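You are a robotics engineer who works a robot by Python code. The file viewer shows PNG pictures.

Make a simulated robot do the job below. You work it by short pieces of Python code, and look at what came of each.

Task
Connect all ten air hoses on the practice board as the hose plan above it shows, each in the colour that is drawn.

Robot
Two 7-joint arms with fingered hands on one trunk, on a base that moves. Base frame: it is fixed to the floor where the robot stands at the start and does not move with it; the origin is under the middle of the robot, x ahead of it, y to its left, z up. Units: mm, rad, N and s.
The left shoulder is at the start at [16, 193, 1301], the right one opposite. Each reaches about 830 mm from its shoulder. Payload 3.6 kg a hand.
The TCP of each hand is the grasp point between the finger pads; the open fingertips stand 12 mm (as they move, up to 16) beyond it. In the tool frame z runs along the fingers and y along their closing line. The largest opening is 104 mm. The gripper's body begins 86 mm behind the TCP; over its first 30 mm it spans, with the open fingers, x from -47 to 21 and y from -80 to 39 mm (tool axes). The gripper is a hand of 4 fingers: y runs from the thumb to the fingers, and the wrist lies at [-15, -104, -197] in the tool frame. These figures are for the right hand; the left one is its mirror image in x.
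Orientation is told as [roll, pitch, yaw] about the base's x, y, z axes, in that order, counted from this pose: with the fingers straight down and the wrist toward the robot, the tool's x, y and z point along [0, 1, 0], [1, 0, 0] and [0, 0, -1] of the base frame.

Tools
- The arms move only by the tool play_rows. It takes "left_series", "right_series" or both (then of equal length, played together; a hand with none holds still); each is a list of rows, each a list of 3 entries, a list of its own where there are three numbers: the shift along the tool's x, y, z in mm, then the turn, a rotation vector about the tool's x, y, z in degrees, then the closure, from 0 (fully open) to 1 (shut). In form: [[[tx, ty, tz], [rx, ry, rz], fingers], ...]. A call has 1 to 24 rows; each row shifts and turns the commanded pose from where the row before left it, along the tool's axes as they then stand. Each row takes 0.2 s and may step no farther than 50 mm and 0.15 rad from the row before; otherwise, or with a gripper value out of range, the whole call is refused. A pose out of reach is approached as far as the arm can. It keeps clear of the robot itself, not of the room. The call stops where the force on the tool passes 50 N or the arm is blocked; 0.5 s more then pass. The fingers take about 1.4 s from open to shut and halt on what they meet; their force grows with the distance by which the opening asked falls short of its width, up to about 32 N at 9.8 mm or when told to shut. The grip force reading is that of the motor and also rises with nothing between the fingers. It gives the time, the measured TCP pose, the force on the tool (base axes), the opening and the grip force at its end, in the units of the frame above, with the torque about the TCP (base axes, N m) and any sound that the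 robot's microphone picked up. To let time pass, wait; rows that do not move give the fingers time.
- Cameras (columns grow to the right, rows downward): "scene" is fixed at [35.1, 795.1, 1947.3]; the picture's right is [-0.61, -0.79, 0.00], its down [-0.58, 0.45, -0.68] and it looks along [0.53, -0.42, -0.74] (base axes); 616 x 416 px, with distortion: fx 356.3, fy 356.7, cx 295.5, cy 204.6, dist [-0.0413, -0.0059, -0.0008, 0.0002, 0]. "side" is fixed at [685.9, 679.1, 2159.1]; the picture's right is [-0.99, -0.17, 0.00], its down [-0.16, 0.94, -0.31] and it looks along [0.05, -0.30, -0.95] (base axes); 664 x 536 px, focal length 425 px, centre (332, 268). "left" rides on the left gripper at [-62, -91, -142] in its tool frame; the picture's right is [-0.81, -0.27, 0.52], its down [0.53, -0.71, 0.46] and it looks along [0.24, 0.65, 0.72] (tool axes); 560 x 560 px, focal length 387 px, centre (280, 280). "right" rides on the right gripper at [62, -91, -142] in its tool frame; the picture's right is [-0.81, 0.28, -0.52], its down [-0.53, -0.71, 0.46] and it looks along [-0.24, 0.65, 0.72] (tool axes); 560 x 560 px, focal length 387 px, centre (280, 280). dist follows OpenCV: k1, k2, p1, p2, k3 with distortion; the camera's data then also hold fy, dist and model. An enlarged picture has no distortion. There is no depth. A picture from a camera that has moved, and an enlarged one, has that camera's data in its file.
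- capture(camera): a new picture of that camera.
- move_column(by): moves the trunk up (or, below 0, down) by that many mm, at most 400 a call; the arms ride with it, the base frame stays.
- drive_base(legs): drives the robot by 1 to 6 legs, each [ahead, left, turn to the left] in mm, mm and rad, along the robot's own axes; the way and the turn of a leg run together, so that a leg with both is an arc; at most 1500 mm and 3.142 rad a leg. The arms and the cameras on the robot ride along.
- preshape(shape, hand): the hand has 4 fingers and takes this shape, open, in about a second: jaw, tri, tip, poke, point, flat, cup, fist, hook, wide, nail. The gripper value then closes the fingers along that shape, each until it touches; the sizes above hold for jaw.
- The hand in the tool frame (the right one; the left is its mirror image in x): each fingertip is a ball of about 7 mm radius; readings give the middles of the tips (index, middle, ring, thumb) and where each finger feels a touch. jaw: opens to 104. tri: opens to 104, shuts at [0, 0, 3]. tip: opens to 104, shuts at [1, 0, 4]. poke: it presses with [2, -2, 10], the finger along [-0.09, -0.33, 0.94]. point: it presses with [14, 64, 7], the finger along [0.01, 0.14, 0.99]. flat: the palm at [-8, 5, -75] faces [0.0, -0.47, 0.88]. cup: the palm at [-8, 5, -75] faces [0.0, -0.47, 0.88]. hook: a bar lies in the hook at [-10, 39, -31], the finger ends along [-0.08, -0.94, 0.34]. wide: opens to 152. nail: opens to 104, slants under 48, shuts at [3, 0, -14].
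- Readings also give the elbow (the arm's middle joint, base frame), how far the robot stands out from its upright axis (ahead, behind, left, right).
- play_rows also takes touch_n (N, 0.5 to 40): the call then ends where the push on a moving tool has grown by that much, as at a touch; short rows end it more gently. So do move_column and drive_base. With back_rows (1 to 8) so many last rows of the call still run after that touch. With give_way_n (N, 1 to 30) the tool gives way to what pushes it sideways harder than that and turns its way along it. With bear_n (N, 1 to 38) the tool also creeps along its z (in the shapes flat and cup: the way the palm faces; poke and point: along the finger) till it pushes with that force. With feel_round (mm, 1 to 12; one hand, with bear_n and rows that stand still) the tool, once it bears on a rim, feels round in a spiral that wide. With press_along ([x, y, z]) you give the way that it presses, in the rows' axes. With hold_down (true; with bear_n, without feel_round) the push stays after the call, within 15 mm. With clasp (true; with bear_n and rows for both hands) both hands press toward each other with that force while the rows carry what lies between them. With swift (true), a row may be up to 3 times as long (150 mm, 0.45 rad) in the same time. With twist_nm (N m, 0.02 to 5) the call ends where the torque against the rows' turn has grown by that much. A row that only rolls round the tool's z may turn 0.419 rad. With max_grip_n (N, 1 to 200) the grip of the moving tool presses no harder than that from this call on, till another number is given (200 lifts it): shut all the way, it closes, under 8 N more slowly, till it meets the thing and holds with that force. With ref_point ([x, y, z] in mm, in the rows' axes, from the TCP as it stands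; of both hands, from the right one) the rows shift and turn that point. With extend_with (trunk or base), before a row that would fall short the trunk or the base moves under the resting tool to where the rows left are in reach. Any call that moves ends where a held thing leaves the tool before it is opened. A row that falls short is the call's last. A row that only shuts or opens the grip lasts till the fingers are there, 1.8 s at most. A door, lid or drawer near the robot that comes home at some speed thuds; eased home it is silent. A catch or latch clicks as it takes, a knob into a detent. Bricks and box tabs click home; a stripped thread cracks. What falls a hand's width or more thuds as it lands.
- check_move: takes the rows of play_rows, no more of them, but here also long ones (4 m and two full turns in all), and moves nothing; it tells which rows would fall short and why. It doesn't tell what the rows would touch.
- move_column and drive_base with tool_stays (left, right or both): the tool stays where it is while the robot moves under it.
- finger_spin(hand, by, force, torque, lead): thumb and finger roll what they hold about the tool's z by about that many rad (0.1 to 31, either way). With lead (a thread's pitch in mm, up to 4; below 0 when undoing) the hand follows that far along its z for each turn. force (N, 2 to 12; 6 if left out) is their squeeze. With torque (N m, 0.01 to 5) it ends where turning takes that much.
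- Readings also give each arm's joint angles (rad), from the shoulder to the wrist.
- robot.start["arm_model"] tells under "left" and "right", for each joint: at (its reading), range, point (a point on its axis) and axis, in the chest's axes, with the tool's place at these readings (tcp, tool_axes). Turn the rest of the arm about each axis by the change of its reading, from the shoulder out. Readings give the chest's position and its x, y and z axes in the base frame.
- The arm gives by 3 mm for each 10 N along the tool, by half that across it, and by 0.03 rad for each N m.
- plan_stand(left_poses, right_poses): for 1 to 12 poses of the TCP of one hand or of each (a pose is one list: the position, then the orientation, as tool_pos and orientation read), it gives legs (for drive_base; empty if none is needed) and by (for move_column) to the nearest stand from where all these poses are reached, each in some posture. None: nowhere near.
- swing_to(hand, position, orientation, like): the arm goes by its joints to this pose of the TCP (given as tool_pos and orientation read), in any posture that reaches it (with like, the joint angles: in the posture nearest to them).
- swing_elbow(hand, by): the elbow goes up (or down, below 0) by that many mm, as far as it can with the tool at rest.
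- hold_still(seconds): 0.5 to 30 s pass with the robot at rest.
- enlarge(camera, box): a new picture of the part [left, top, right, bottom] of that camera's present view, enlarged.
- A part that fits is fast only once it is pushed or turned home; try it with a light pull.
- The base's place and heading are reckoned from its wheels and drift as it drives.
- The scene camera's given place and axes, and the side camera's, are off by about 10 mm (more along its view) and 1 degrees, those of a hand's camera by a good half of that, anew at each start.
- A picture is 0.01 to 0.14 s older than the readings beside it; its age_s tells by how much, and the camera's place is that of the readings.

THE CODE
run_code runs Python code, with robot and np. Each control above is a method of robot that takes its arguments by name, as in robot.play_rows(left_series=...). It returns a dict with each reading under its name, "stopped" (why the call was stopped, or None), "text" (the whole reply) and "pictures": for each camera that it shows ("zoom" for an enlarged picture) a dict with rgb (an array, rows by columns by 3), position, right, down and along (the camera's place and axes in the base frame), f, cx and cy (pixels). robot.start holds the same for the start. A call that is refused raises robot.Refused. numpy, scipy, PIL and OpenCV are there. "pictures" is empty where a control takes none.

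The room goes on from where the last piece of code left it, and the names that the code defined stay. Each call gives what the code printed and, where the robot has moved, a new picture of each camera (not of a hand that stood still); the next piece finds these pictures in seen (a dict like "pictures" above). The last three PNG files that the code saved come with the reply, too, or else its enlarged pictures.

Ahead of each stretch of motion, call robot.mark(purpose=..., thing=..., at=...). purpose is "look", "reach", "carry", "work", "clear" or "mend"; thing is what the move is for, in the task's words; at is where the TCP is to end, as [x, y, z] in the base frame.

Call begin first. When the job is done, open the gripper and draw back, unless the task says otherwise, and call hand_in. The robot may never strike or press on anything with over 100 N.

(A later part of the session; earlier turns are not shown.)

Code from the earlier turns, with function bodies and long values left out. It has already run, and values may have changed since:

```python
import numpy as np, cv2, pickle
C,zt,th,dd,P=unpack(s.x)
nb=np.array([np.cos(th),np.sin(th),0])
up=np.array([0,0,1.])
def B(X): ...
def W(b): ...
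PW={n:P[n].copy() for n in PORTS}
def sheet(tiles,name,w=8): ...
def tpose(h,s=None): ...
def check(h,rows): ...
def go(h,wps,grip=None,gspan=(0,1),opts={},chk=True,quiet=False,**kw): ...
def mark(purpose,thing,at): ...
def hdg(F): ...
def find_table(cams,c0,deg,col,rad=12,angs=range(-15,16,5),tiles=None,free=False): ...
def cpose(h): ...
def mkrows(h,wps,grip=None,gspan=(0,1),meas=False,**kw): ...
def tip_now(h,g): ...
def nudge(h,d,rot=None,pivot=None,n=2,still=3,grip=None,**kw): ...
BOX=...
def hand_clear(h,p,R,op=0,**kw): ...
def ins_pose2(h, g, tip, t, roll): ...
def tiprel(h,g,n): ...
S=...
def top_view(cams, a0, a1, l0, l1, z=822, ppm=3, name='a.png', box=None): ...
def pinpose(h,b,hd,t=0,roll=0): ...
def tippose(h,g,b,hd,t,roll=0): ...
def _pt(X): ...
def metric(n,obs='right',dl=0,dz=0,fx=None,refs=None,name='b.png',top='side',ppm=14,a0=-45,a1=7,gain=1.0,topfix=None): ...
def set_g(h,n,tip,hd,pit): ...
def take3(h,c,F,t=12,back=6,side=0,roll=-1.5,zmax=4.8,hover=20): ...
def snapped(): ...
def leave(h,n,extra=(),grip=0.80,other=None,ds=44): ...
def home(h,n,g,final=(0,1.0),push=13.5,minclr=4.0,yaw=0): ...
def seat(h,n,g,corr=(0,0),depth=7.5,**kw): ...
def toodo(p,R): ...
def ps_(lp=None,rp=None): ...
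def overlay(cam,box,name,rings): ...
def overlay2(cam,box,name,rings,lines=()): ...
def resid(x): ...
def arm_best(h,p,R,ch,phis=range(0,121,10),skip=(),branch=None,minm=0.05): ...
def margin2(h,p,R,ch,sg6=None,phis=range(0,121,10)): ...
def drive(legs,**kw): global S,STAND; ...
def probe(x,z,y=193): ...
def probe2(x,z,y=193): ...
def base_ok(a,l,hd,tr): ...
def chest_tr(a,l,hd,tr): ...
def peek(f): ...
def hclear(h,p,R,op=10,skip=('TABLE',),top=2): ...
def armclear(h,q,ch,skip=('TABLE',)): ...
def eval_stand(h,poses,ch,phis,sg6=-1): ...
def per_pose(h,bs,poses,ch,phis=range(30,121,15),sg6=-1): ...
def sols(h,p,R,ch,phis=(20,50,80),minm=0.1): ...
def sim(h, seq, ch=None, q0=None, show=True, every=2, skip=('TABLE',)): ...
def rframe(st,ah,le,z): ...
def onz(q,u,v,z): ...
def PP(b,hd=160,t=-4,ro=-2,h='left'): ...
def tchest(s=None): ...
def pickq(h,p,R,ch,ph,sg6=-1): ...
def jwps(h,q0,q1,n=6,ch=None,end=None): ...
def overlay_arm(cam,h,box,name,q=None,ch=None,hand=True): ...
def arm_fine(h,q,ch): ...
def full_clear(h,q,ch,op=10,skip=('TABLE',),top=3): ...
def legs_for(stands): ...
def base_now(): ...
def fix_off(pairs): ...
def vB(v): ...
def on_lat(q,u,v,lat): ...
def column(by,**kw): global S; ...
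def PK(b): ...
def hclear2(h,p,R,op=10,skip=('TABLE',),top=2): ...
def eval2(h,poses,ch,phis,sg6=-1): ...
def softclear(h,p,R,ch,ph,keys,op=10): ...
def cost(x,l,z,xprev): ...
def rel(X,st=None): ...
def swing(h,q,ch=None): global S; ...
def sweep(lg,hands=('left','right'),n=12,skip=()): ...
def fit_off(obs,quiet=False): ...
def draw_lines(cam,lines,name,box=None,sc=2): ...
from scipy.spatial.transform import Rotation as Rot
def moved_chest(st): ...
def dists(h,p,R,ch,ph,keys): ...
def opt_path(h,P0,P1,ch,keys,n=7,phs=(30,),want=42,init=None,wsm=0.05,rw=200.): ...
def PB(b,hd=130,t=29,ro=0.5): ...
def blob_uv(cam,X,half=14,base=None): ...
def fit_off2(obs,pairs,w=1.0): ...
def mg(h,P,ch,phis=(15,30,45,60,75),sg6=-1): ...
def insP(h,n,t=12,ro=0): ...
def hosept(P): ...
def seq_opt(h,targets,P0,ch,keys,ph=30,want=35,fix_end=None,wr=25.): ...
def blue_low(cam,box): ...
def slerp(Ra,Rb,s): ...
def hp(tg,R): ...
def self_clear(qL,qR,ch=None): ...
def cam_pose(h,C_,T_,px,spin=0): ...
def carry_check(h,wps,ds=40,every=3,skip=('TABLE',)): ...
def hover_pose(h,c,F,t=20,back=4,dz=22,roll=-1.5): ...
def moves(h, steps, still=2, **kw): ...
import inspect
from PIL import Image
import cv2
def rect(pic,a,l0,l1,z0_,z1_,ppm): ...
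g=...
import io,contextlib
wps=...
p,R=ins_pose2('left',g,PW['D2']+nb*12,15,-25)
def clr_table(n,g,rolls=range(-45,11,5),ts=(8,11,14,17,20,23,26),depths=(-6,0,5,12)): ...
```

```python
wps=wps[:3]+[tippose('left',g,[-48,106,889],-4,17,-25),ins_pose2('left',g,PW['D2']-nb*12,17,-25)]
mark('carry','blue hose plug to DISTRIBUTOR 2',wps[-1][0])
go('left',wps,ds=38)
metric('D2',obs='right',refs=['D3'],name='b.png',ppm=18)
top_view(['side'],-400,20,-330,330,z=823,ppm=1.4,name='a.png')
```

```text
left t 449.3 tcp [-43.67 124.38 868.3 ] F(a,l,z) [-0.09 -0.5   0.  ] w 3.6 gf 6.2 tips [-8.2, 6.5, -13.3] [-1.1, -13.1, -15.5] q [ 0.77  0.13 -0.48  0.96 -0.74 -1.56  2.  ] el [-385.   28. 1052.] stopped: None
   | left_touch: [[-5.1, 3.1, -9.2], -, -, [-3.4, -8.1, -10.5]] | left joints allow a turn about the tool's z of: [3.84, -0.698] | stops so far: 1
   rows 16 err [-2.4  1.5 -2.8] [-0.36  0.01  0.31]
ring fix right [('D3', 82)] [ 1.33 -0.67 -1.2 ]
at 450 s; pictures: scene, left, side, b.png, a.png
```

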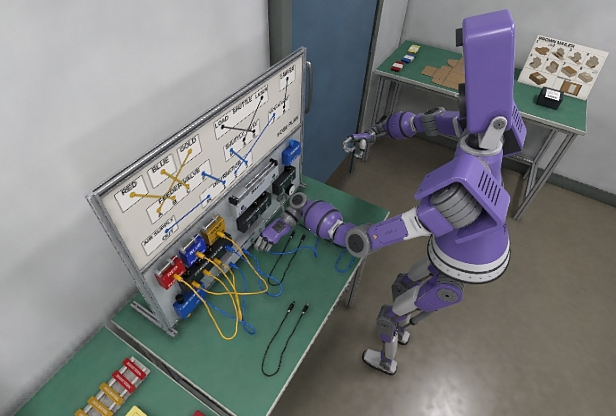

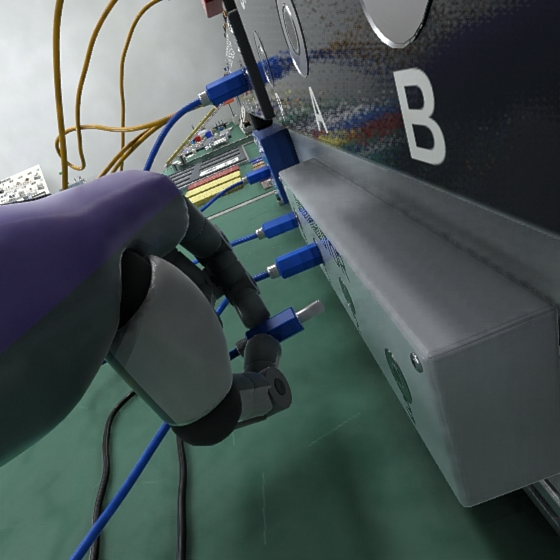

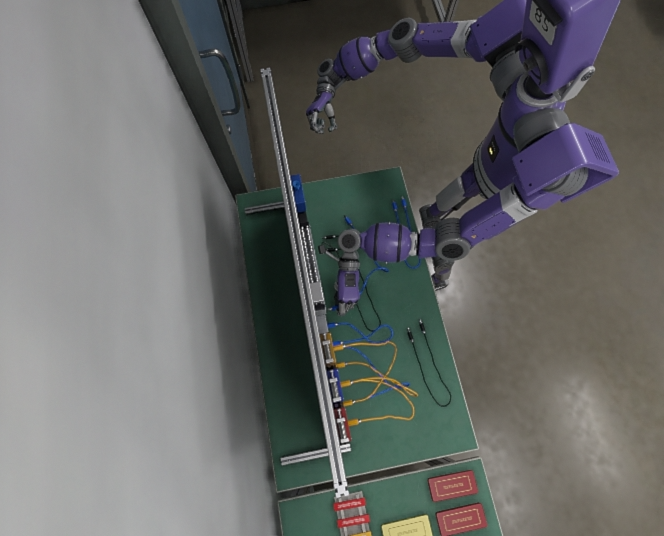

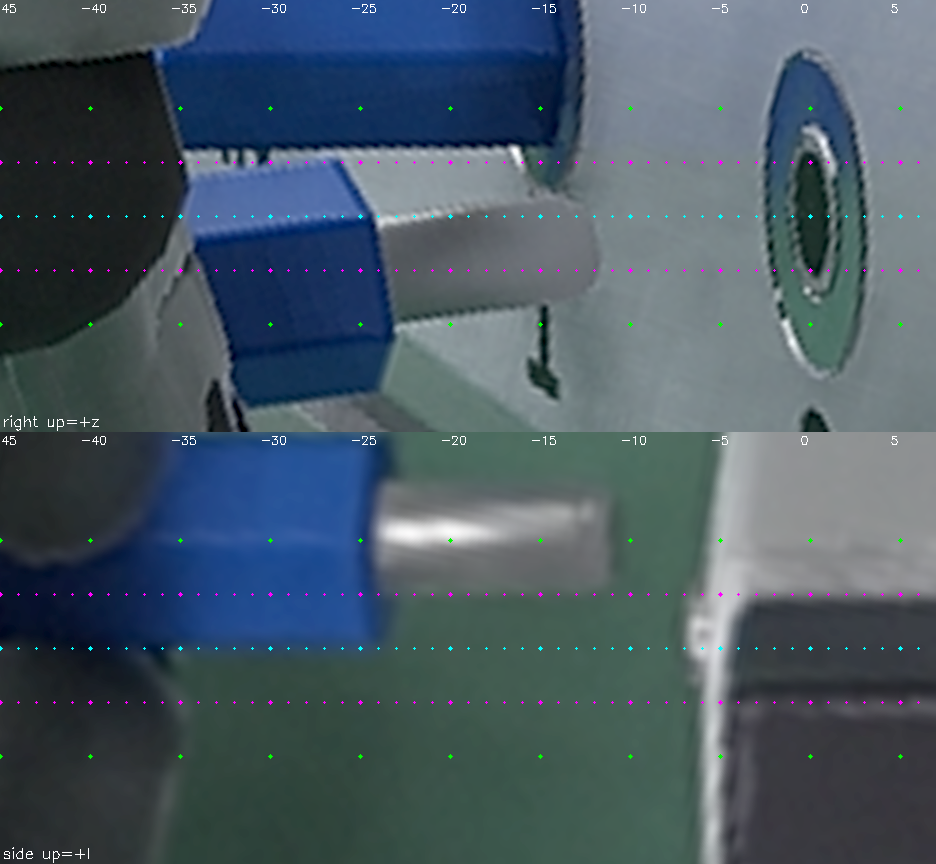

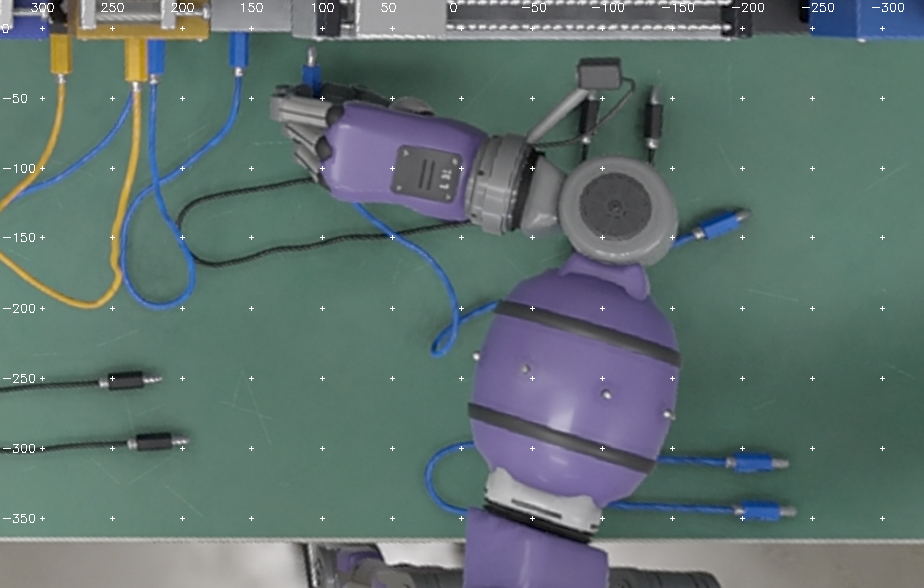

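```python
g=set_g('left','D2',[-11,4.4,-2.5],-2,8)
mark('work','blue hose plug into DISTRIBUTOR 2',tpose('left')[0]+nb*23)
nudge('left',[9.3,-4.4,2.3],rot=[0,3,1],pivot=tip_now('left',g),n=3,still=2,max_grip_n=20)
metric('D2',obs='right',refs=['D3'],name='b.png',ppm=18)
print(hand_clear('left',*tpose('left'),top=3))
```

```text
moved [ 8.52 -5.67  2.6 ] F [-0.04  0.09 -0.16] gf 9.5 w 3.8 tips [-4.7, 7.8, -13.3] [-3.6, -13.0, -15.1]  []
ring fix right [('D3', 80)] [ 1.25 -0.64 -1.15]
[(9.7, 'VV', 'cam'), (9.8, 'SV', 'cam'), (24.2, 'PANEL', 'cam')]
at 451 s; pictures: scene, left, side, b.png
```

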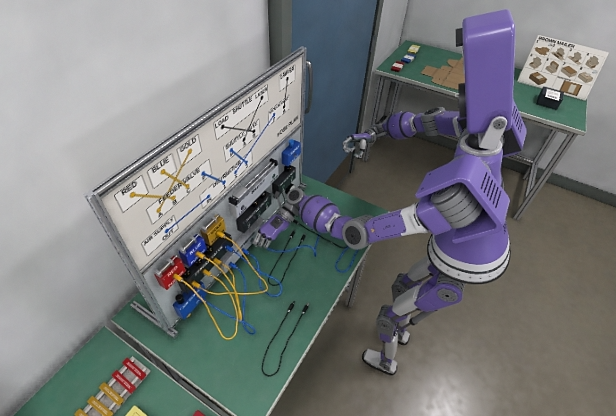

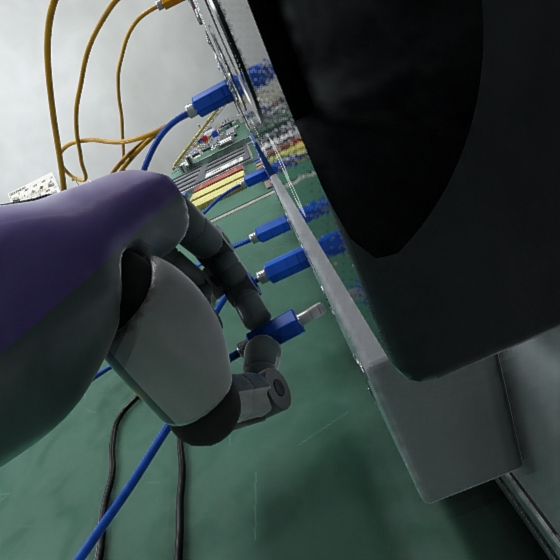

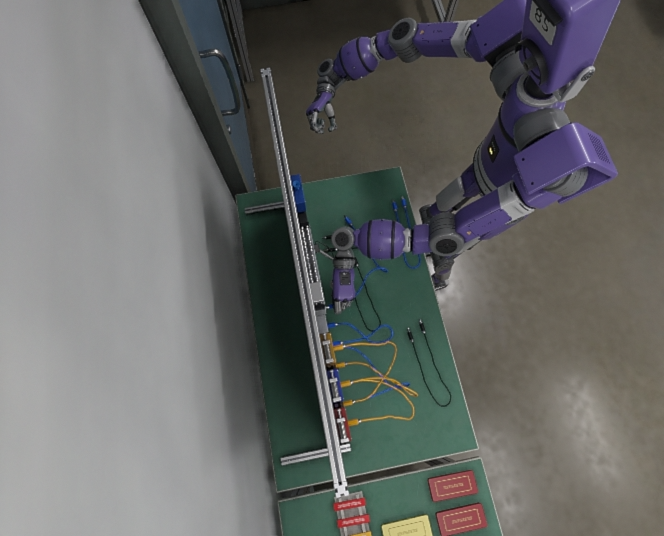

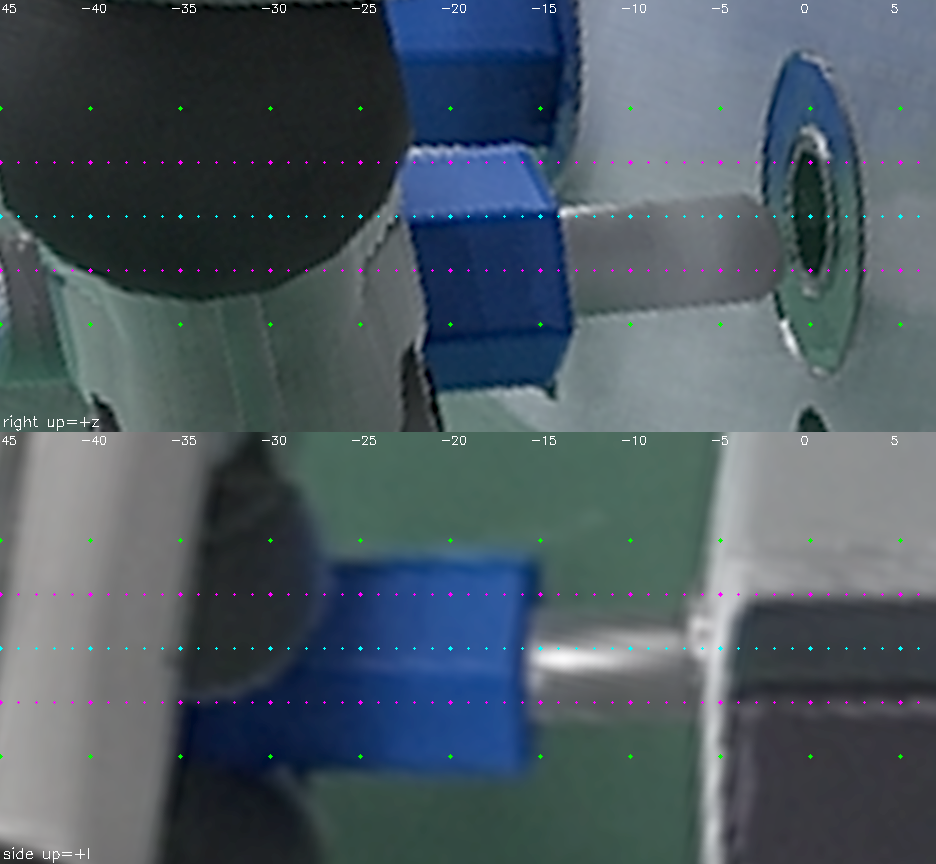

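```python
metric('D1',obs='right',refs=['D3'],name='a.png',ppm=18)
```

```text
ring fix right [('D3', 81)] [ 1.23 -0.63 -1.13]
at 451 s; pictures: a.png
```

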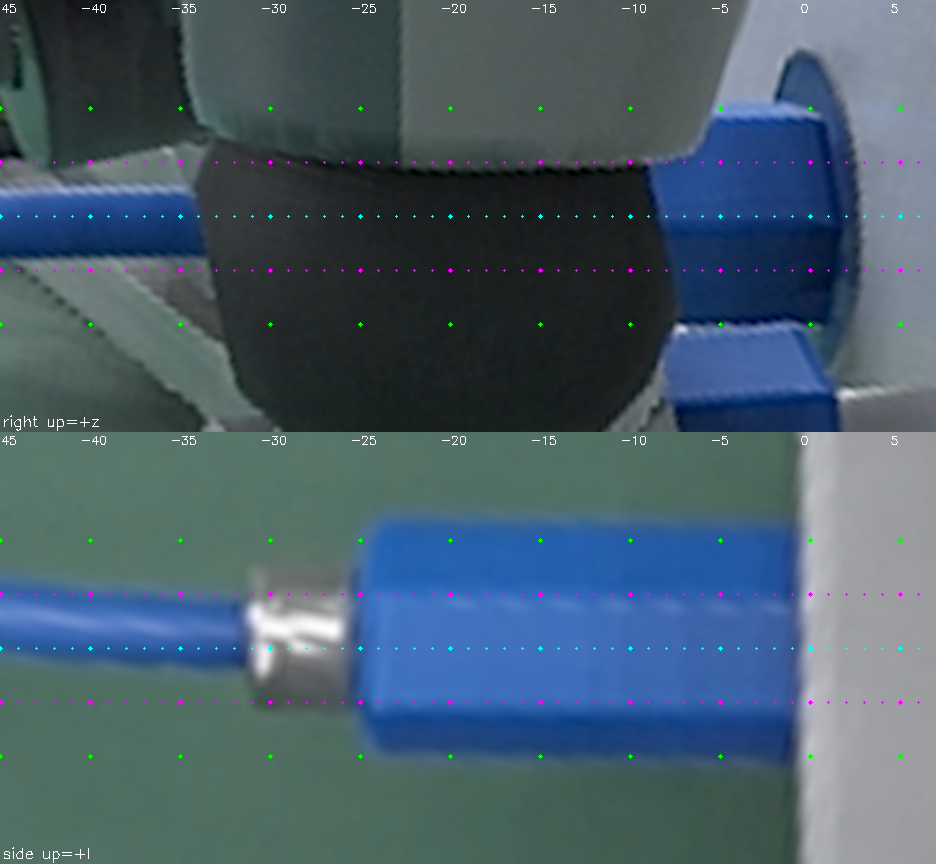

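```python
g=set_g('left','D2',[-2.5,-1.55,-1.3],0,5)
moves('left',[[0.7,1.55,1.25],[2.5,0,0.1],[2.5,0,0.3],[2.5,0,0.6]],still=2,touch_n=9,max_grip_n=32)
metric('D2',obs='right',refs=['D3'],name='b.png',ppm=18)
print(hand_clear('left',*tpose('left'),top=3), tiprel('left','D2',g) if True else '')
```

```text
moved [7.7 1.1 3.3] F [-3.2 -0.6 -0.3] w 1.6 gf 31.6 None []
ring fix right [('D3', 82)] [ 1.3  -0.64 -1.08]
Traceback (most recent call last):
  File "code339", line 4, in <module>
    print(hand_clear('left',*tpose('left'),top=3), tiprel('left','D2',g) if True else '')
                                                   ~~~~~~^^^^^^^^^^^^^^^
  File "code80", line 3, in tiprel
    def tiprel(h,g,n):return B(tip_now(h,g))-B(PW[n])
                               ~~~~~~~^^^^^
  File "code50", line 10, in tip_now
    p,R=tpose(h);return p+R@(g[0]+25*g[1][:,0])
                                     ~~~~^^^^^
TypeError: string indices must be integers, not 'tuple'
at 453 s; pictures: scene, left, side, b.png
```

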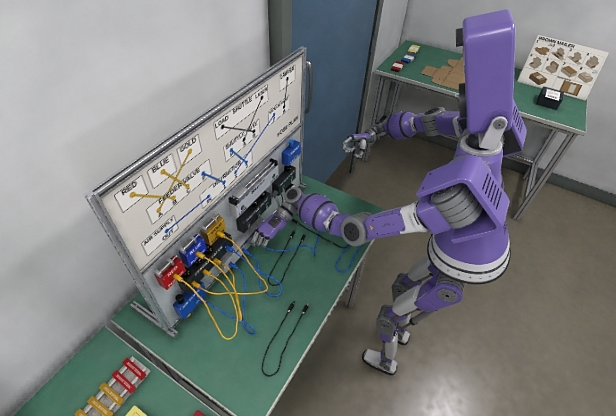

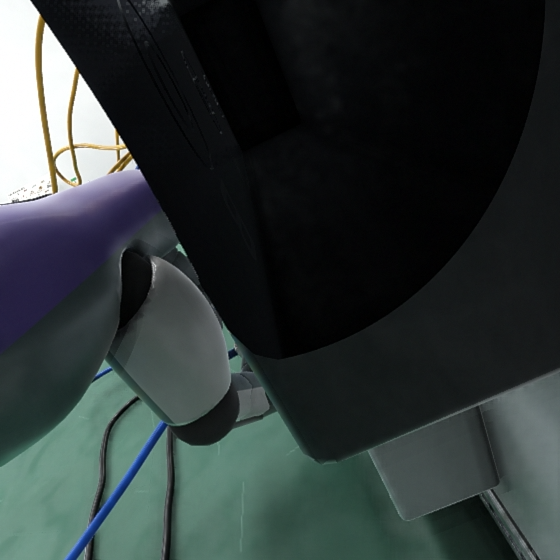

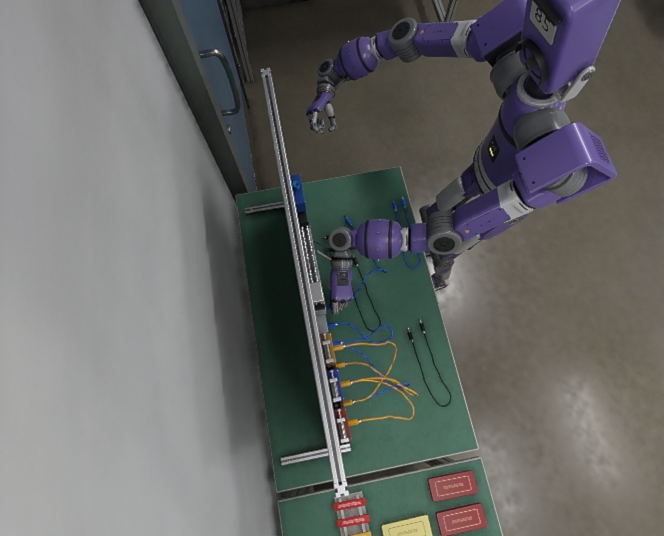

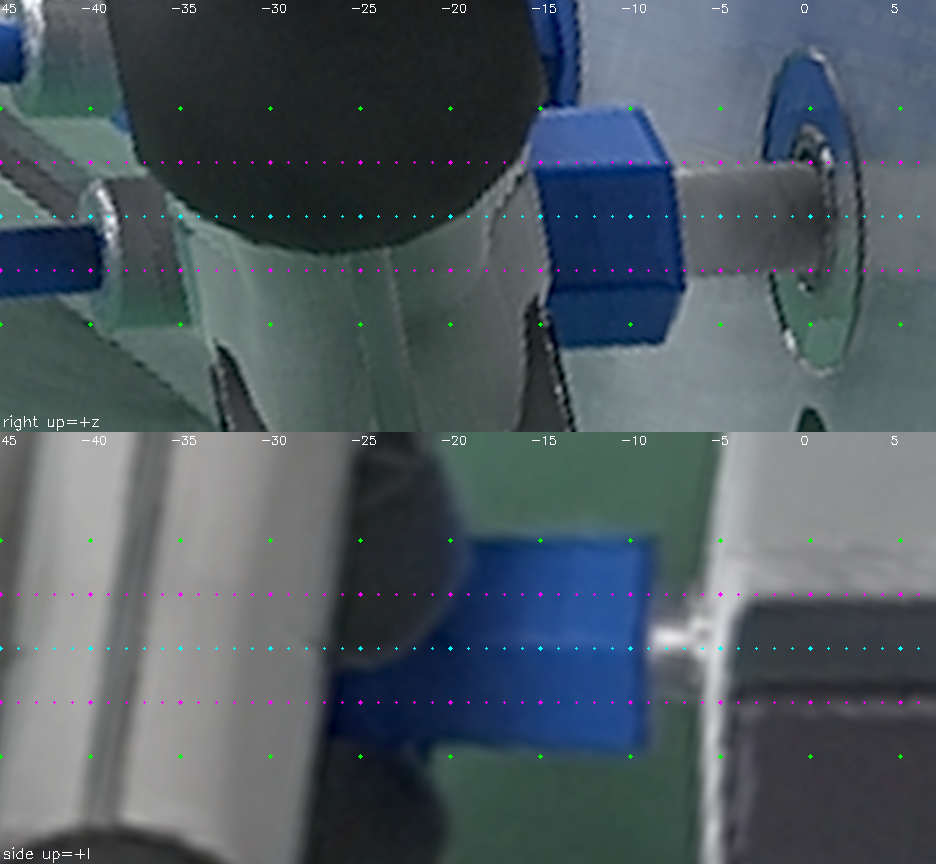

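```python
g=set_g('left','D2',[4.0,0,0],0,3)
print(hand_clear('left',*tpose('left'),top=3))
r_=home('left','D2',g,final=(0,0.8))
print(r_)
metric('D2',obs='right',refs=['D3'],name='b.png',ppm=18)
print(hand_clear('left',*tpose('left'),top=3))
```

```text
[(7.0, 'SV', 'cam'), (7.2, 'VV', 'cam'), (16.5, 'PANEL', 'cam')]
lean -0.5 [(4.4, 'PANEL', 'cam'), (6.9, 'SV', 'cam')]
moved [10.61 -1.12 -1.6 ] F [-17.23  -0.96   3.32] gf 31.8 w 1.6 tips [-4.8, 7.9, -13.1] [-0.2, -12.1, -13.8]  ['heard: snap']
by pose [14.59 -0.86 -1.29] [(5.5, 'PANEL', 'cam'), (6.0, 'VV', 'cam'), (7.8, 'SV', 'cam')]
True
ring fix right [('D3', 81)] [ 3.04 -1.26 -1.33]
[(5.5, 'PANEL', 'cam'), (6.0, 'VV', 'cam'), (7.8, 'SV', 'cam')]
at 454 s; pictures: scene, left, side, b.png
```

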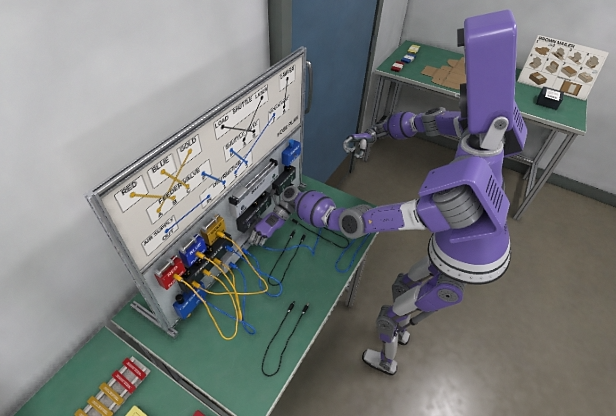

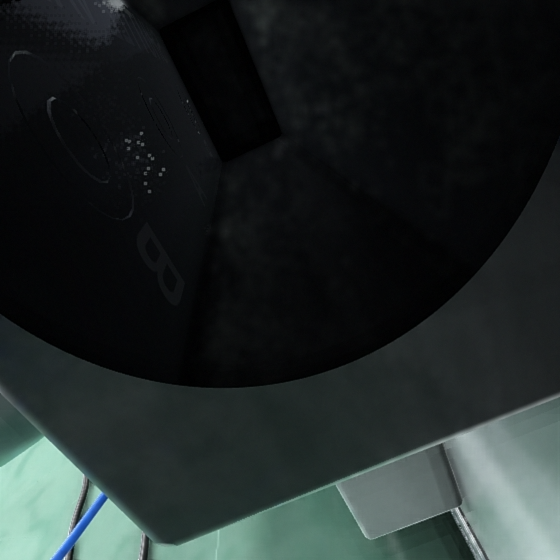

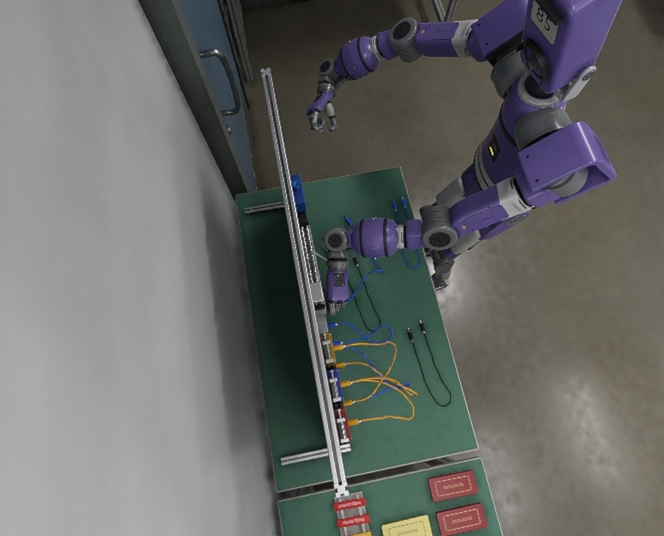

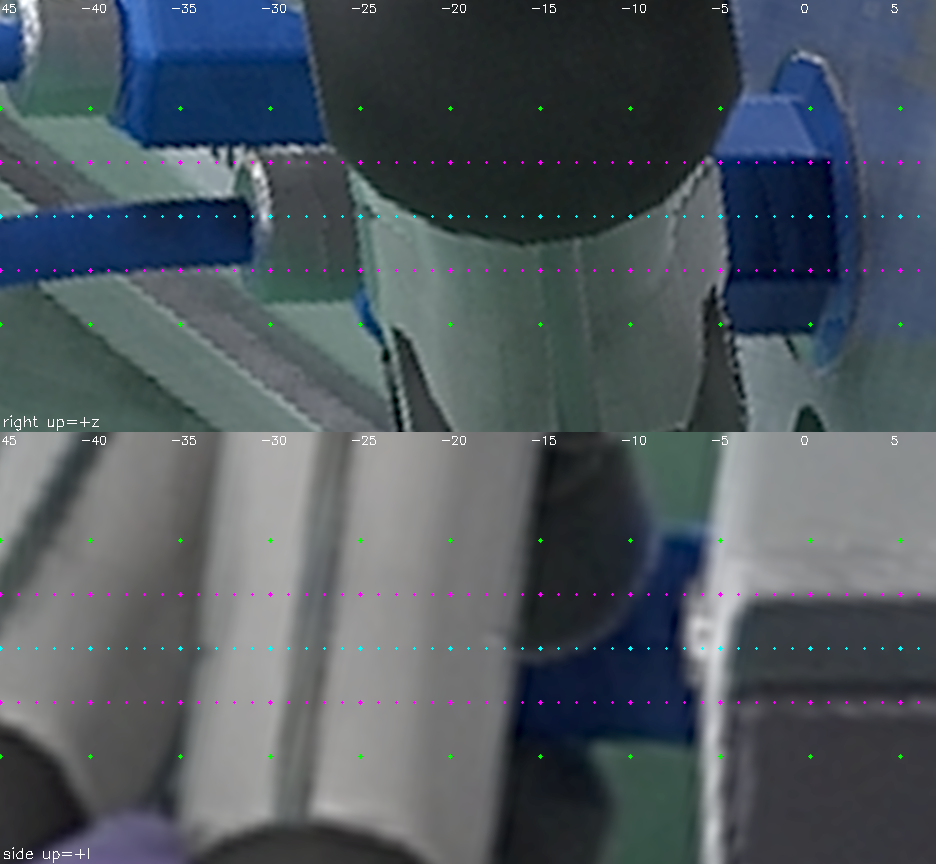

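```python
wp_leave=leave('left','D2')
print([B(p).round(0) for p,R in wp_leave], B(tpose('left')[0]).round(0))
tiles=[]
cS,FS=find_table(['side'],W([-345,-211,zt]),-90,'B',rad=5,angs=range(-6,7,3),tiles=tiles)
cN,FN=find_table(['side'],W([-310,-206,zt]),-90,'B',rad=5,angs=range(-6,7,3),tiles=tiles)
top_view(['side'],-385,-280,-260,-150,z=820,ppm=7,name='a.png')
wps=list(wp_leave)+[pinpose('left',[-150,60,945],-20,18,-15),pinpose('left',[-290,-130,915],-70,15,-4),hover_pose('left',cS,FS,t=15,back=6)]
_=carry_check('left',wps,every=2)
```

```text
moved [-1.91  1.17  1.  ] F [ 8.65  0.5  -1.2 ] gf 31.9 w 0.3 tips [-4.4, 7.5, -12.7] [-1.7, -11.7, -14.1]  []
[array([-44., 119., 880.]), array([-73., 111., 916.])] [-20. 121. 874.]
plug [-343.2  -211.09  825.47] hdg -92.1 pitch -0.0 roll -1 score 0.85 inl 105/117
plug [-309.1  -205.93  825.47] hdg -91.7 pitch 0.0 roll -0 score 0.86 inl 110/117
   1 [-63. 113. 903.] [ 0.67  0.2  -0.48  1.28 -0.73 -1.67  1.8 ] e 0.0 [(36.9, 'plugD2', 'th')] el [-412.   46. 1036.]
   3 [-120.   80.  925.] [ 0.44  0.31 -0.47  1.79 -0.62 -1.71  1.64] e 0.0 [(98.8, 'plugD2', 'i')] el [-480.   81. 1012.]
   5 [-169.   33.  926.] [ 0.27  0.37 -0.5   2.07 -0.53 -1.68  1.57] e 0.0 [(144.3, 'plugD2', 'iDIP')] el [-529.   98. 1005.]
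   7 [-208.  -20.  918.] [ 0.18  0.41 -0.59  2.2  -0.48 -1.63  1.49] e 0.0 [(174.8, 'SV', 'iPIP')] el [-557.  109. 1005.]
   9 [-247.  -73.  909.] [ 0.13  0.45 -0.7   2.29 -0.43 -1.56  1.42] e 0.0 [(206.1, 'VV', 'iPIP')] el [-575.  116. 1007.]
   11 [-285. -126.  899.] [ 0.1   0.47 -0.81  2.33 -0.38 -1.48  1.33] e 0.0 [(236.5, 'VV', 'iPIP')] el [-584.  120. 1009.]
   13 [-320. -174.  863.] [ 0.1   0.48 -0.94  2.25 -0.35 -1.31  1.27] e 0.0 [(271.3, 'GAUGE', 'iPIP')] el [-588.  122. 1010.]
   15 [-343. -206.  835.] [ 0.12  0.48 -1.02  2.16 -0.32 -1.19  1.22] e 0.0 [(292.5, 'GAUGE', 'iPIP')] el [-585.  119. 1009.]
at 457 s; pictures: scene, left, side, a.png
```

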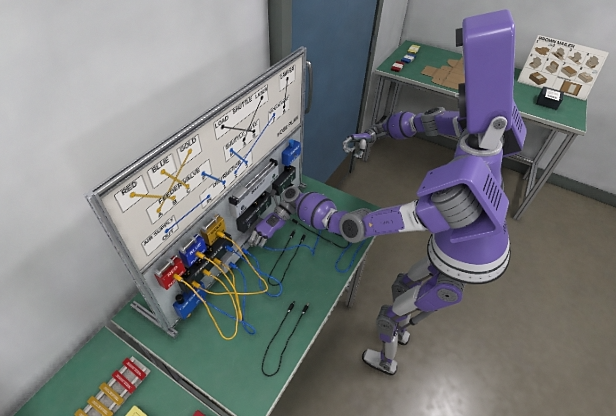

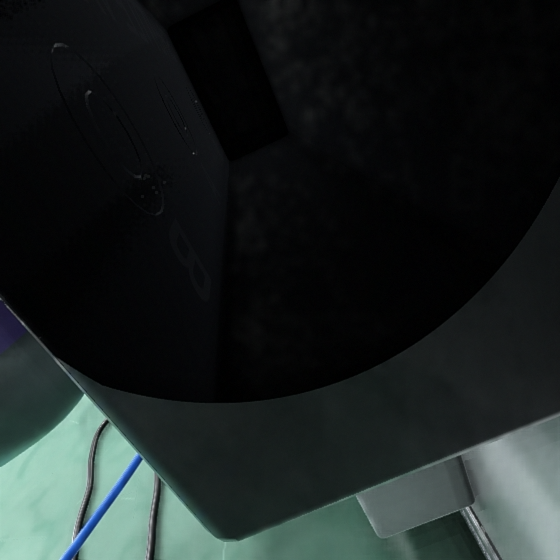

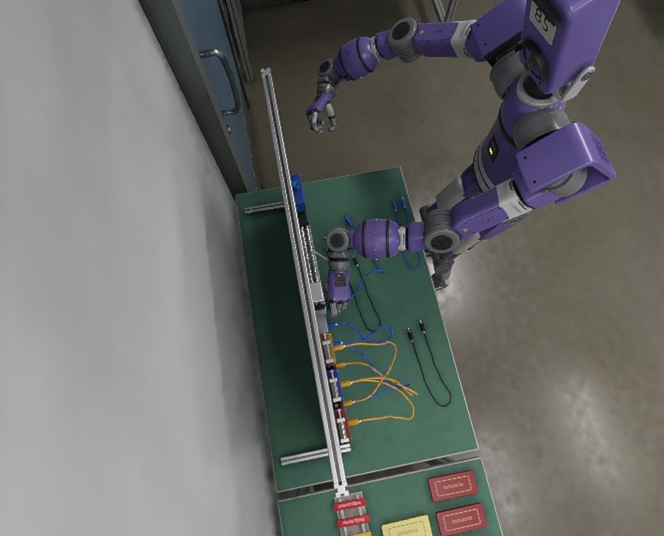

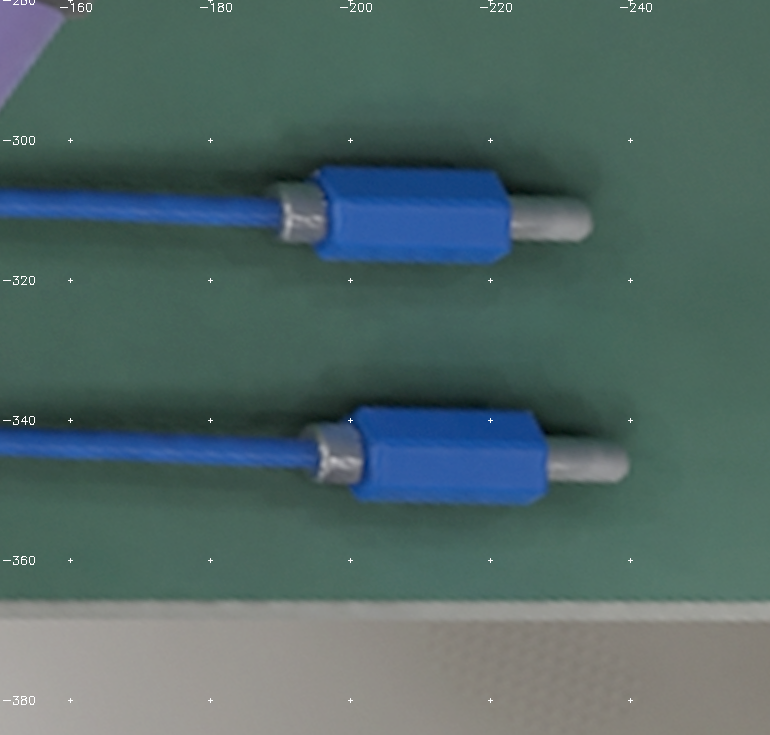

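```python
pc,Rc=cpose('left')
wps=[(pc-nb*20+up*1.5,Rc)]+wps[1:]
rows,seq=mkrows('left',wps,ds=8)
print([ (round(hand_clear('left',p,R,top=1)[0][0],1),hand_clear('left',p,R,top=1)[0][1]) for p,R in seq[:8]])
with contextlib.redirect_stdout(io.StringIO()):
    rows,seq,qs=carry_check('left',wps,every=2)
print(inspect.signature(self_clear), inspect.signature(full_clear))
try: print(self_clear('left',qs[-1],tchest()))
except Exception as e: print(e)
print(check('left',rows))
```

```text
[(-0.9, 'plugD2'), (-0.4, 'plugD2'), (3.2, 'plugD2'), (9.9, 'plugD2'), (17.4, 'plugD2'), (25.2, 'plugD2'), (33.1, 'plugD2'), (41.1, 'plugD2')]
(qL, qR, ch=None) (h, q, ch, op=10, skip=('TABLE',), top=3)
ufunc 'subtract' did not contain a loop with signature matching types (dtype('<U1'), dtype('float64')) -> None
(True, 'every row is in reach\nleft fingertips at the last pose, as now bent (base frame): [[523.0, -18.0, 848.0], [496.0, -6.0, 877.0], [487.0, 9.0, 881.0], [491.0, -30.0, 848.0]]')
at 457 s; pictures: scene, side
```

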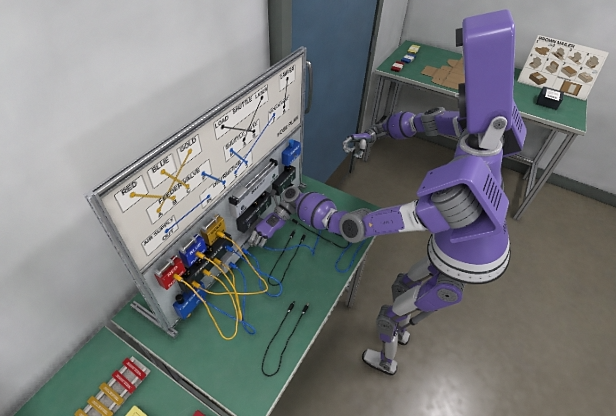

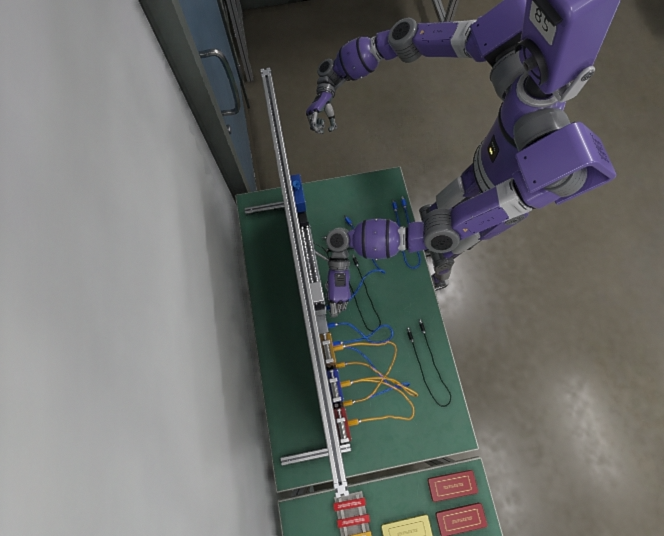

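```python
def camclr(seq,n=4,sub=5):
    out=[];prev=tpose('left')
    for p,R in seq[:n]:
        for s_ in np.linspace(0,1,sub+1)[1:]:
            pp=prev[0]+(p-prev[0])*s_
            RR=prev[1]@Rot.from_rotvec(Rot.from_matrix(prev[1].T@R).as_rotvec()*s_).as_matrix()
            c=[x for x in hand_clear('left',pp,RR,top=8) if x[2] in('cam','brk','wrist','flange')]
            out.append(round(float(c[0][0]),1) if c else 99)
        prev=(p,R)
    return out
rows,seq=mkrows('left',wps,ds=40)
print(camclr(seq,3)); print(rows[:2])
print(self_clear(qs[-1],np.array(S['right_joint angles'])))
```

```text
[6.7, 6.7, 7.4, 9.0, 11.3, 17.9, 24.1, 31.2, 38.8, 46.7, 55.2, 64.0, 72.9, 82.1, 91.1]
[[[15.105, 1.404, -8.944], [0.2015, -0.3736, 0.7803], 0.82], [[21.564, 3.965, -28.001], [1.2308, -2.0154, 4.1094], 0.82]]
(245, 'upper', 'upper')
at 457 s; pictures: none, as the robot has not moved
```

```python
p,R=wps[-1]
cam=p+R@np.array([-62,-91,-142]); wr=p+R@np.array([15,-104,-197])
ax=np.array(S['robot x, y, heading'][:2])
print(B(cam).round(0),B(wr).round(0),np.linalg.norm(cam[:2]-ax),np.linalg.norm(wr[:2]-ax))
pic=robot.enlarge(camera='scene',box=[380,130,560,400])['pictures']['zoom']
im=pic['rgb'].copy()
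def pj(pic,X):
    d=np.array(X)-np.array(pic['position']);return (int(pic['f']*(d@pic['right'])/(d@pic['along'])+pic['cx']),int(pic['f']*(d@pic['down'])/(d@pic['along'])+pic['cy']))
im=np.ascontiguousarray(im)
for z_,col in ((850,(255,0,0)),(950,(0,255,0)),(1050,(0,255,255))):
    for a_ in np.arange(0,6.28,0.1):
        cv2.circle(im,pj(pic,[ax[0]+130*np.cos(a_),ax[1]+130*np.sin(a_),z_]),1,col,-1)
cv2.circle(im,pj(pic,cam),4,(255,255,0),-1);cv2.circle(im,pj(pic,wr),4,(255,128,0),-1)
Image.fromarray(im).resize((im.shape[1]*2,im.shape[0]*2)).save('a.png')
```

```text
[-438. -226.  986.] [-449. -137. 1019.] 199.67617472333646 194.0123416497725
at 457 s; pictures: a.png
```

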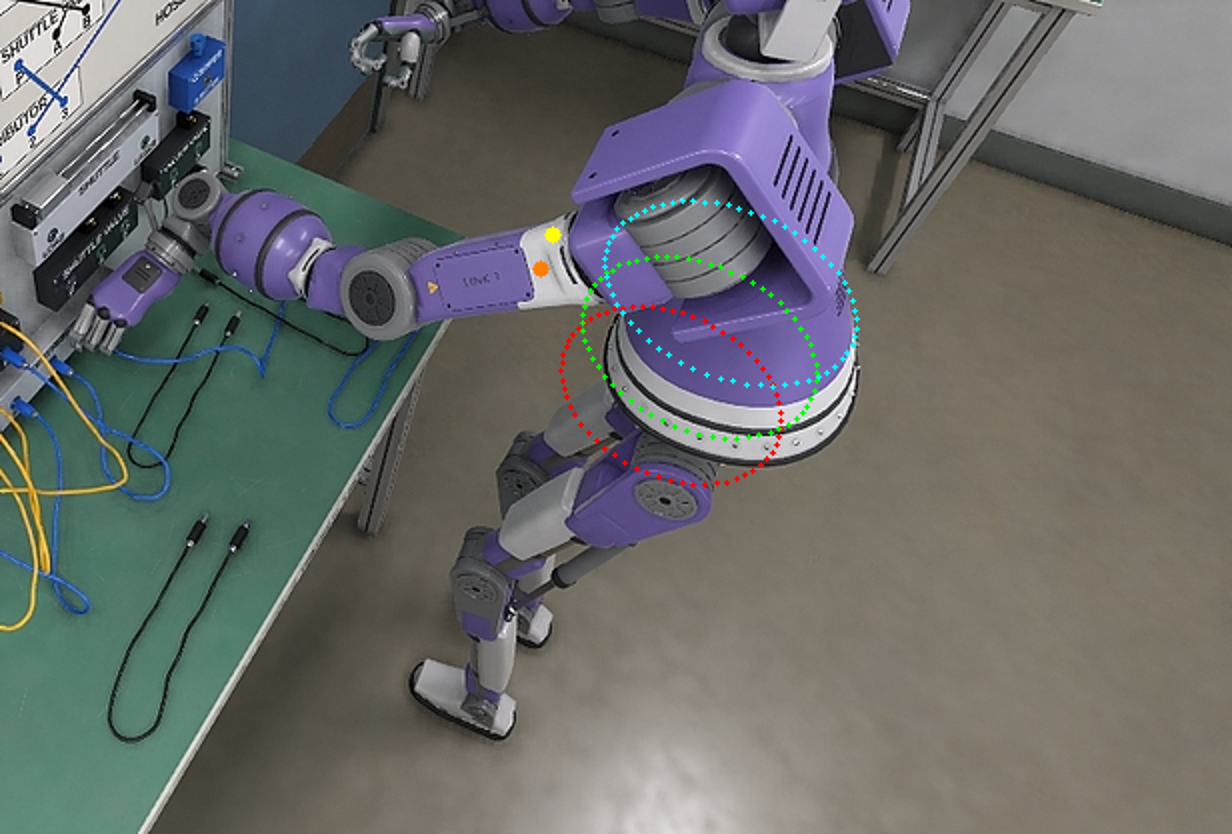

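```python
mark('reach','blue hose (DISTRIBUTOR 3 to SHUTTLE VALVE P), first plug',cS)
go('left',wps,grip=0.81,ds=40)
tiles=[]
cL,FL=find_table(['left'],cS,hdg(FS),'B',rad=5,angs=range(-6,7,3),tiles=tiles)
print(B(cL).round(1),hdg(FL),(cL-cS).round(1))
sheet(tiles,'a.png',4)
top_view(['side'],-400,20,-330,330,z=823,ppm=1.4,name='c.png')
```

```text
left t 461.0 tcp [-343.76 -207.45  833.7 ] F(a,l,z) [-1.05  0.62 -0.8 ] w 19.4 gf 0.1 tips [-3.6, 16.6, -14.0] [-2.8, -17.2, -15.1] q [ 0.14  0.48 -1.05  2.15 -0.33 -1.19  1.25] el [-581.  125. 1014.] stopped: None
   | left joints allow a turn about the tool's z of: [5.934, 0.0] | stops so far: 1
   rows 16 err [-0.6 -1.6 -1.5] [ 0.   -0.05  0.22]
plug [-342.74 -214.8   825.47] hdg -90.8 pitch -0.0 roll 2 score 0.49 inl 42/131
[-342.7 -214.8  825.5] -90.80905253723347 [ 1.7 -3.3 -0. ]
at 461 s; pictures: scene, left, side, a.png, c.png
```

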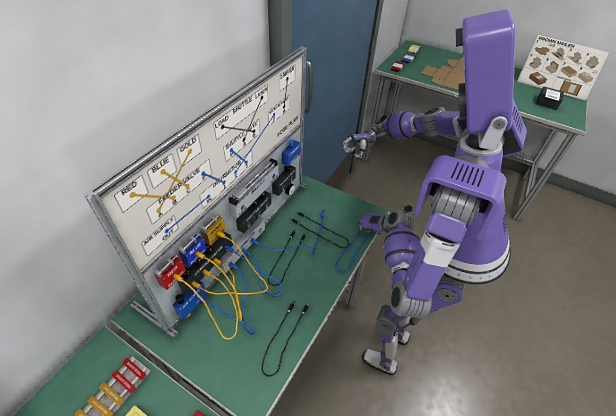

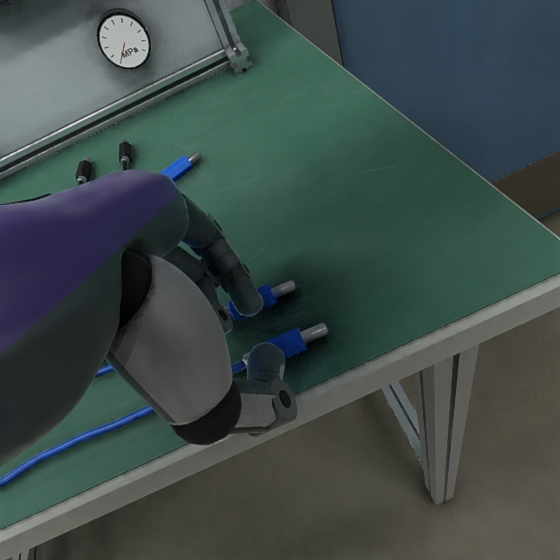

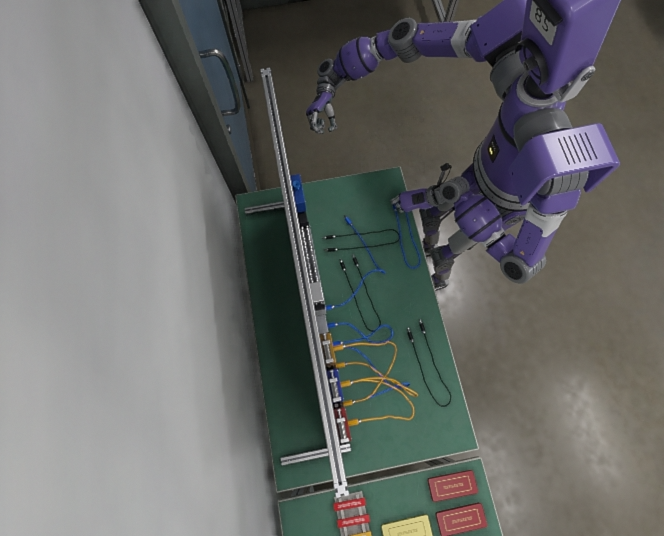

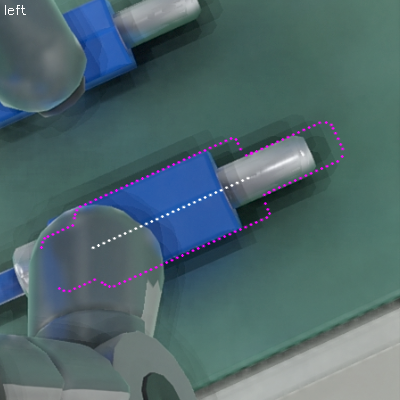

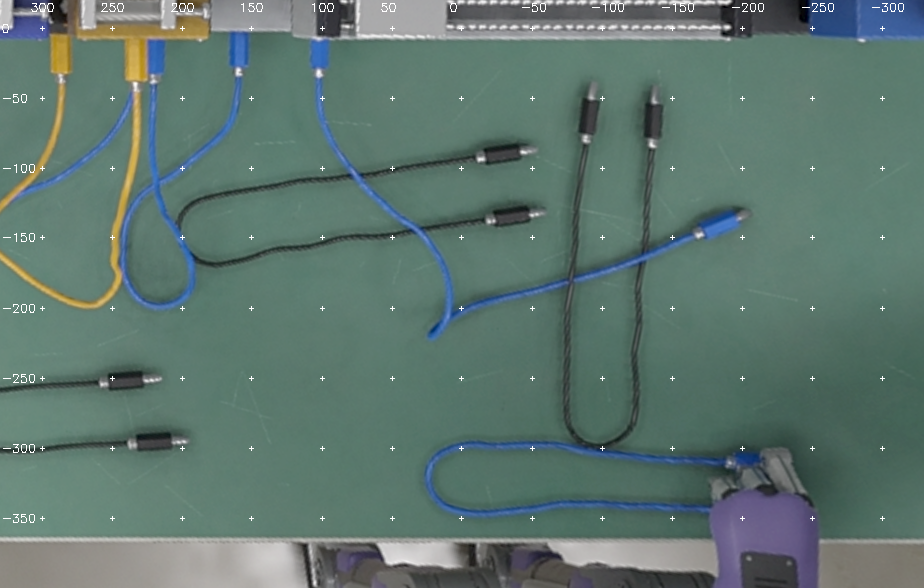

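```python
tiles=[]
cL,FL=find_table(['left'],W([-343.0,-210.6,zt]),-91.5,'B',rad=0.6,angs=range(-1,2,1),tiles=tiles)
print(B(cL).round(1),hdg(FL),(cL-cS).round(1))
sheet(tiles,'a.png',4)
```

```text
plug [-342.54 -210.54  825.47] hdg -91.4 pitch -0.0 roll 3 score 0.49 inl 68/130
[-342.5 -210.5  825.5] -91.3512380489371 [ 0.4  0.7 -0. ]
at 461 s; pictures: a.png
```

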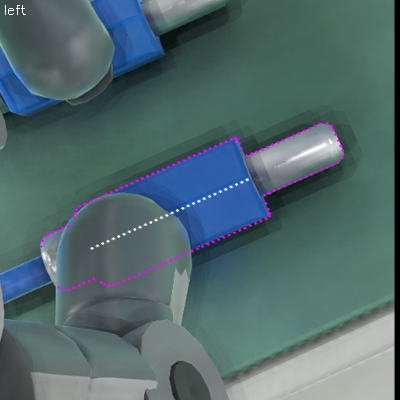

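```python
g_nom=(np.array([-7.67,-2.77,-7.83]),g[1]*0+np.array([[-0.98,0.01,-0.19],[-0.01,1,0.09],[0.19,0.09,-0.98]]))
u_,s_,v_=np.linalg.svd(g_nom[1]); g_nom=(g_nom[0],u_@v_)
clr_table('D3',g_nom,rolls=[-30,-25,-20,-15,-10,-6,-4,-2,0,2,4,6,10],ts=(11,14,17,20,23))
print({k:np.round(v,0).tolist() for k,v in BOX.items()})
```

```text
roll -30: |t11 -21.3 VV/cam |t14 -13.8 VV/cam |t17  -8.8 VV/cam |t20  -1.1 VV/cam |t23   6.6 VV/cam
roll -25: |t11 -22.4 VV/cam |t14 -16.7 VV/cam |t17  -8.9 VV/cam |t20  -1.2 VV/cam |t23   6.5 VV/cam
roll -20: |t11 -22.5 VV/cam |t14 -16.7 VV/cam |t17  -8.9 VV/cam |t20  -1.2 VV/cam |t23   6.5 VV/cam
roll -15: |t11 -22.5 VV/cam |t14 -16.7 VV/cam |t17  -8.9 VV/cam |t20  -1.2 VV/cam |t23   6.5 VV/cam
roll -10: |t11 -12.1 VV/cam |t14 -12.2 VV/cam |t17  -8.9 VV/cam |t20  -1.2 VV/cam |t23   6.5 VV/cam
roll  -6: |t11  -1.1 VV/cam |t14  -1.1 VV/cam |t17  -1.3 VV/cam |t20   1.4 VV/cam |t23   7.5 plugD/iPI
roll  -4: |t11   0.5 PANEL/cam |t14   5.3 VV/cam |t17   5.1 VV/cam |t20   6.6 VV/cam |t23   5.8 plugD/iPI
roll  -2: |t11   0.5 PANEL/cam |t14   6.3 SHUT/cam |t17   7.4 SHUT/cam |t20   5.9 plugD/iPI |t23   4.0 plugD/iPI
roll   0: |t11   0.5 PANEL/cam |t14   2.9 SHUT/cam |t17   4.1 SHUT/cam |t20   4.1 plugD/iPI |t23   2.3 plugD/iPI
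roll   2: |t11  -1.0 SHUT/cam |t14  -0.9 SHUT/cam |t17   0.6 SHUT/cam |t20   2.4 plugD/iPI |t23   0.6 plugD/iPI
roll   4: |t11  -4.5 SHUT/cam |t14  -4.4 SHUT/cam |t17  -2.4 SHUT/cam |t20   0.6 plugD/iPI |t23  -1.1 plugD/iPI
roll   6: |t11  -7.9 SHUT/cam |t14  -7.7 SHUT/cam |t17  -4.2 SHUT/cam |t20  -1.1 plugD/iPI |t23  -2.7 plugD/iPI
roll  10: |t11 -13.8 SHUT/cam |t14 -12.8 SHUT/cam |t17  -4.3 SHUT/cam |t20  -4.5 plugD/iPI |t23  -5.9 plugD/iPI
{'RED': [0, 30, 407, 481, 1056, 1133], 'BLUE': [0, 30, 317, 391, 1056, 1133], 'GOLD': [0, 30, 228, 302, 1056, 1133], 'SHUT': [0, 30, -70, 170, 1056, 1130], 'GRIPB': [0, 30, -224, -136, 1056, 1112], 'CUP': [2, 24, -191, -169, 1112, 1138], 'FV': [0, 30, 210, 428, 957, 1012], 'SV': [0, 30, -19, 149, 957, 1012], 'VV': [0, 30, -191, -70, 957, 1012], 'AIR': [0, 30, 364, 474, 863, 933], 'KNOB': [2, 24, 436, 460, 933, 962], 'DIST': [0, 30, 31, 270, 859, 916], 'GAUGE': [6, 30, -193, -147, 868, 916], 'PANEL': [25, 47, -293, 533, 835, 1450], 'TABLE': [-372, 231, -360, 597, 760, 820], 'TABLE2': [-370, 231, 620, 1800, 760, 820], 'RACK': [-10, 85, 635, 935, 820, 850], 'BOXES': [-350, -60, 640, 1100, 820, 860], 'FOOTL': [0, 201, 511, 533, 820, 841], 'FOOTR': [0, 201, -293, -271, 820, 841], 'WALL': [246, 400, -390, 3000, 0, 3000], 'DFRAME': [190, 300, -460, -390, 0, 2200], 'DOOR': [203, 300, -1500, -460, 0, 2200], 'HANDLE': [140, 205, -550, -520, 1010, 1290], 'SOL400': [7, 26, 389, 411, 1012, 1040], 'SOL350': [7, 26, 339, 361, 1012, 1040], 'SOL300': [7, 26, 289, 311, 1012, 1040], 'SOL60': [7, 26, 49, 71, 1012, 1040], 'SOL10': [7, 26, -1, 21, 1012, 1040], 'SOL-160': [7, 26, -171, -149, 1012, 1040], 'SIGN1': [35, 240, 930, 1300, 820, 900], 'SIGN2': [78, 240, 930, 1300, 900, 1000], 'SIGN3': [132, 240, 930, 1300, 1000, 1180]}
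at 461 s; pictures: none, as the robot has not moved
```

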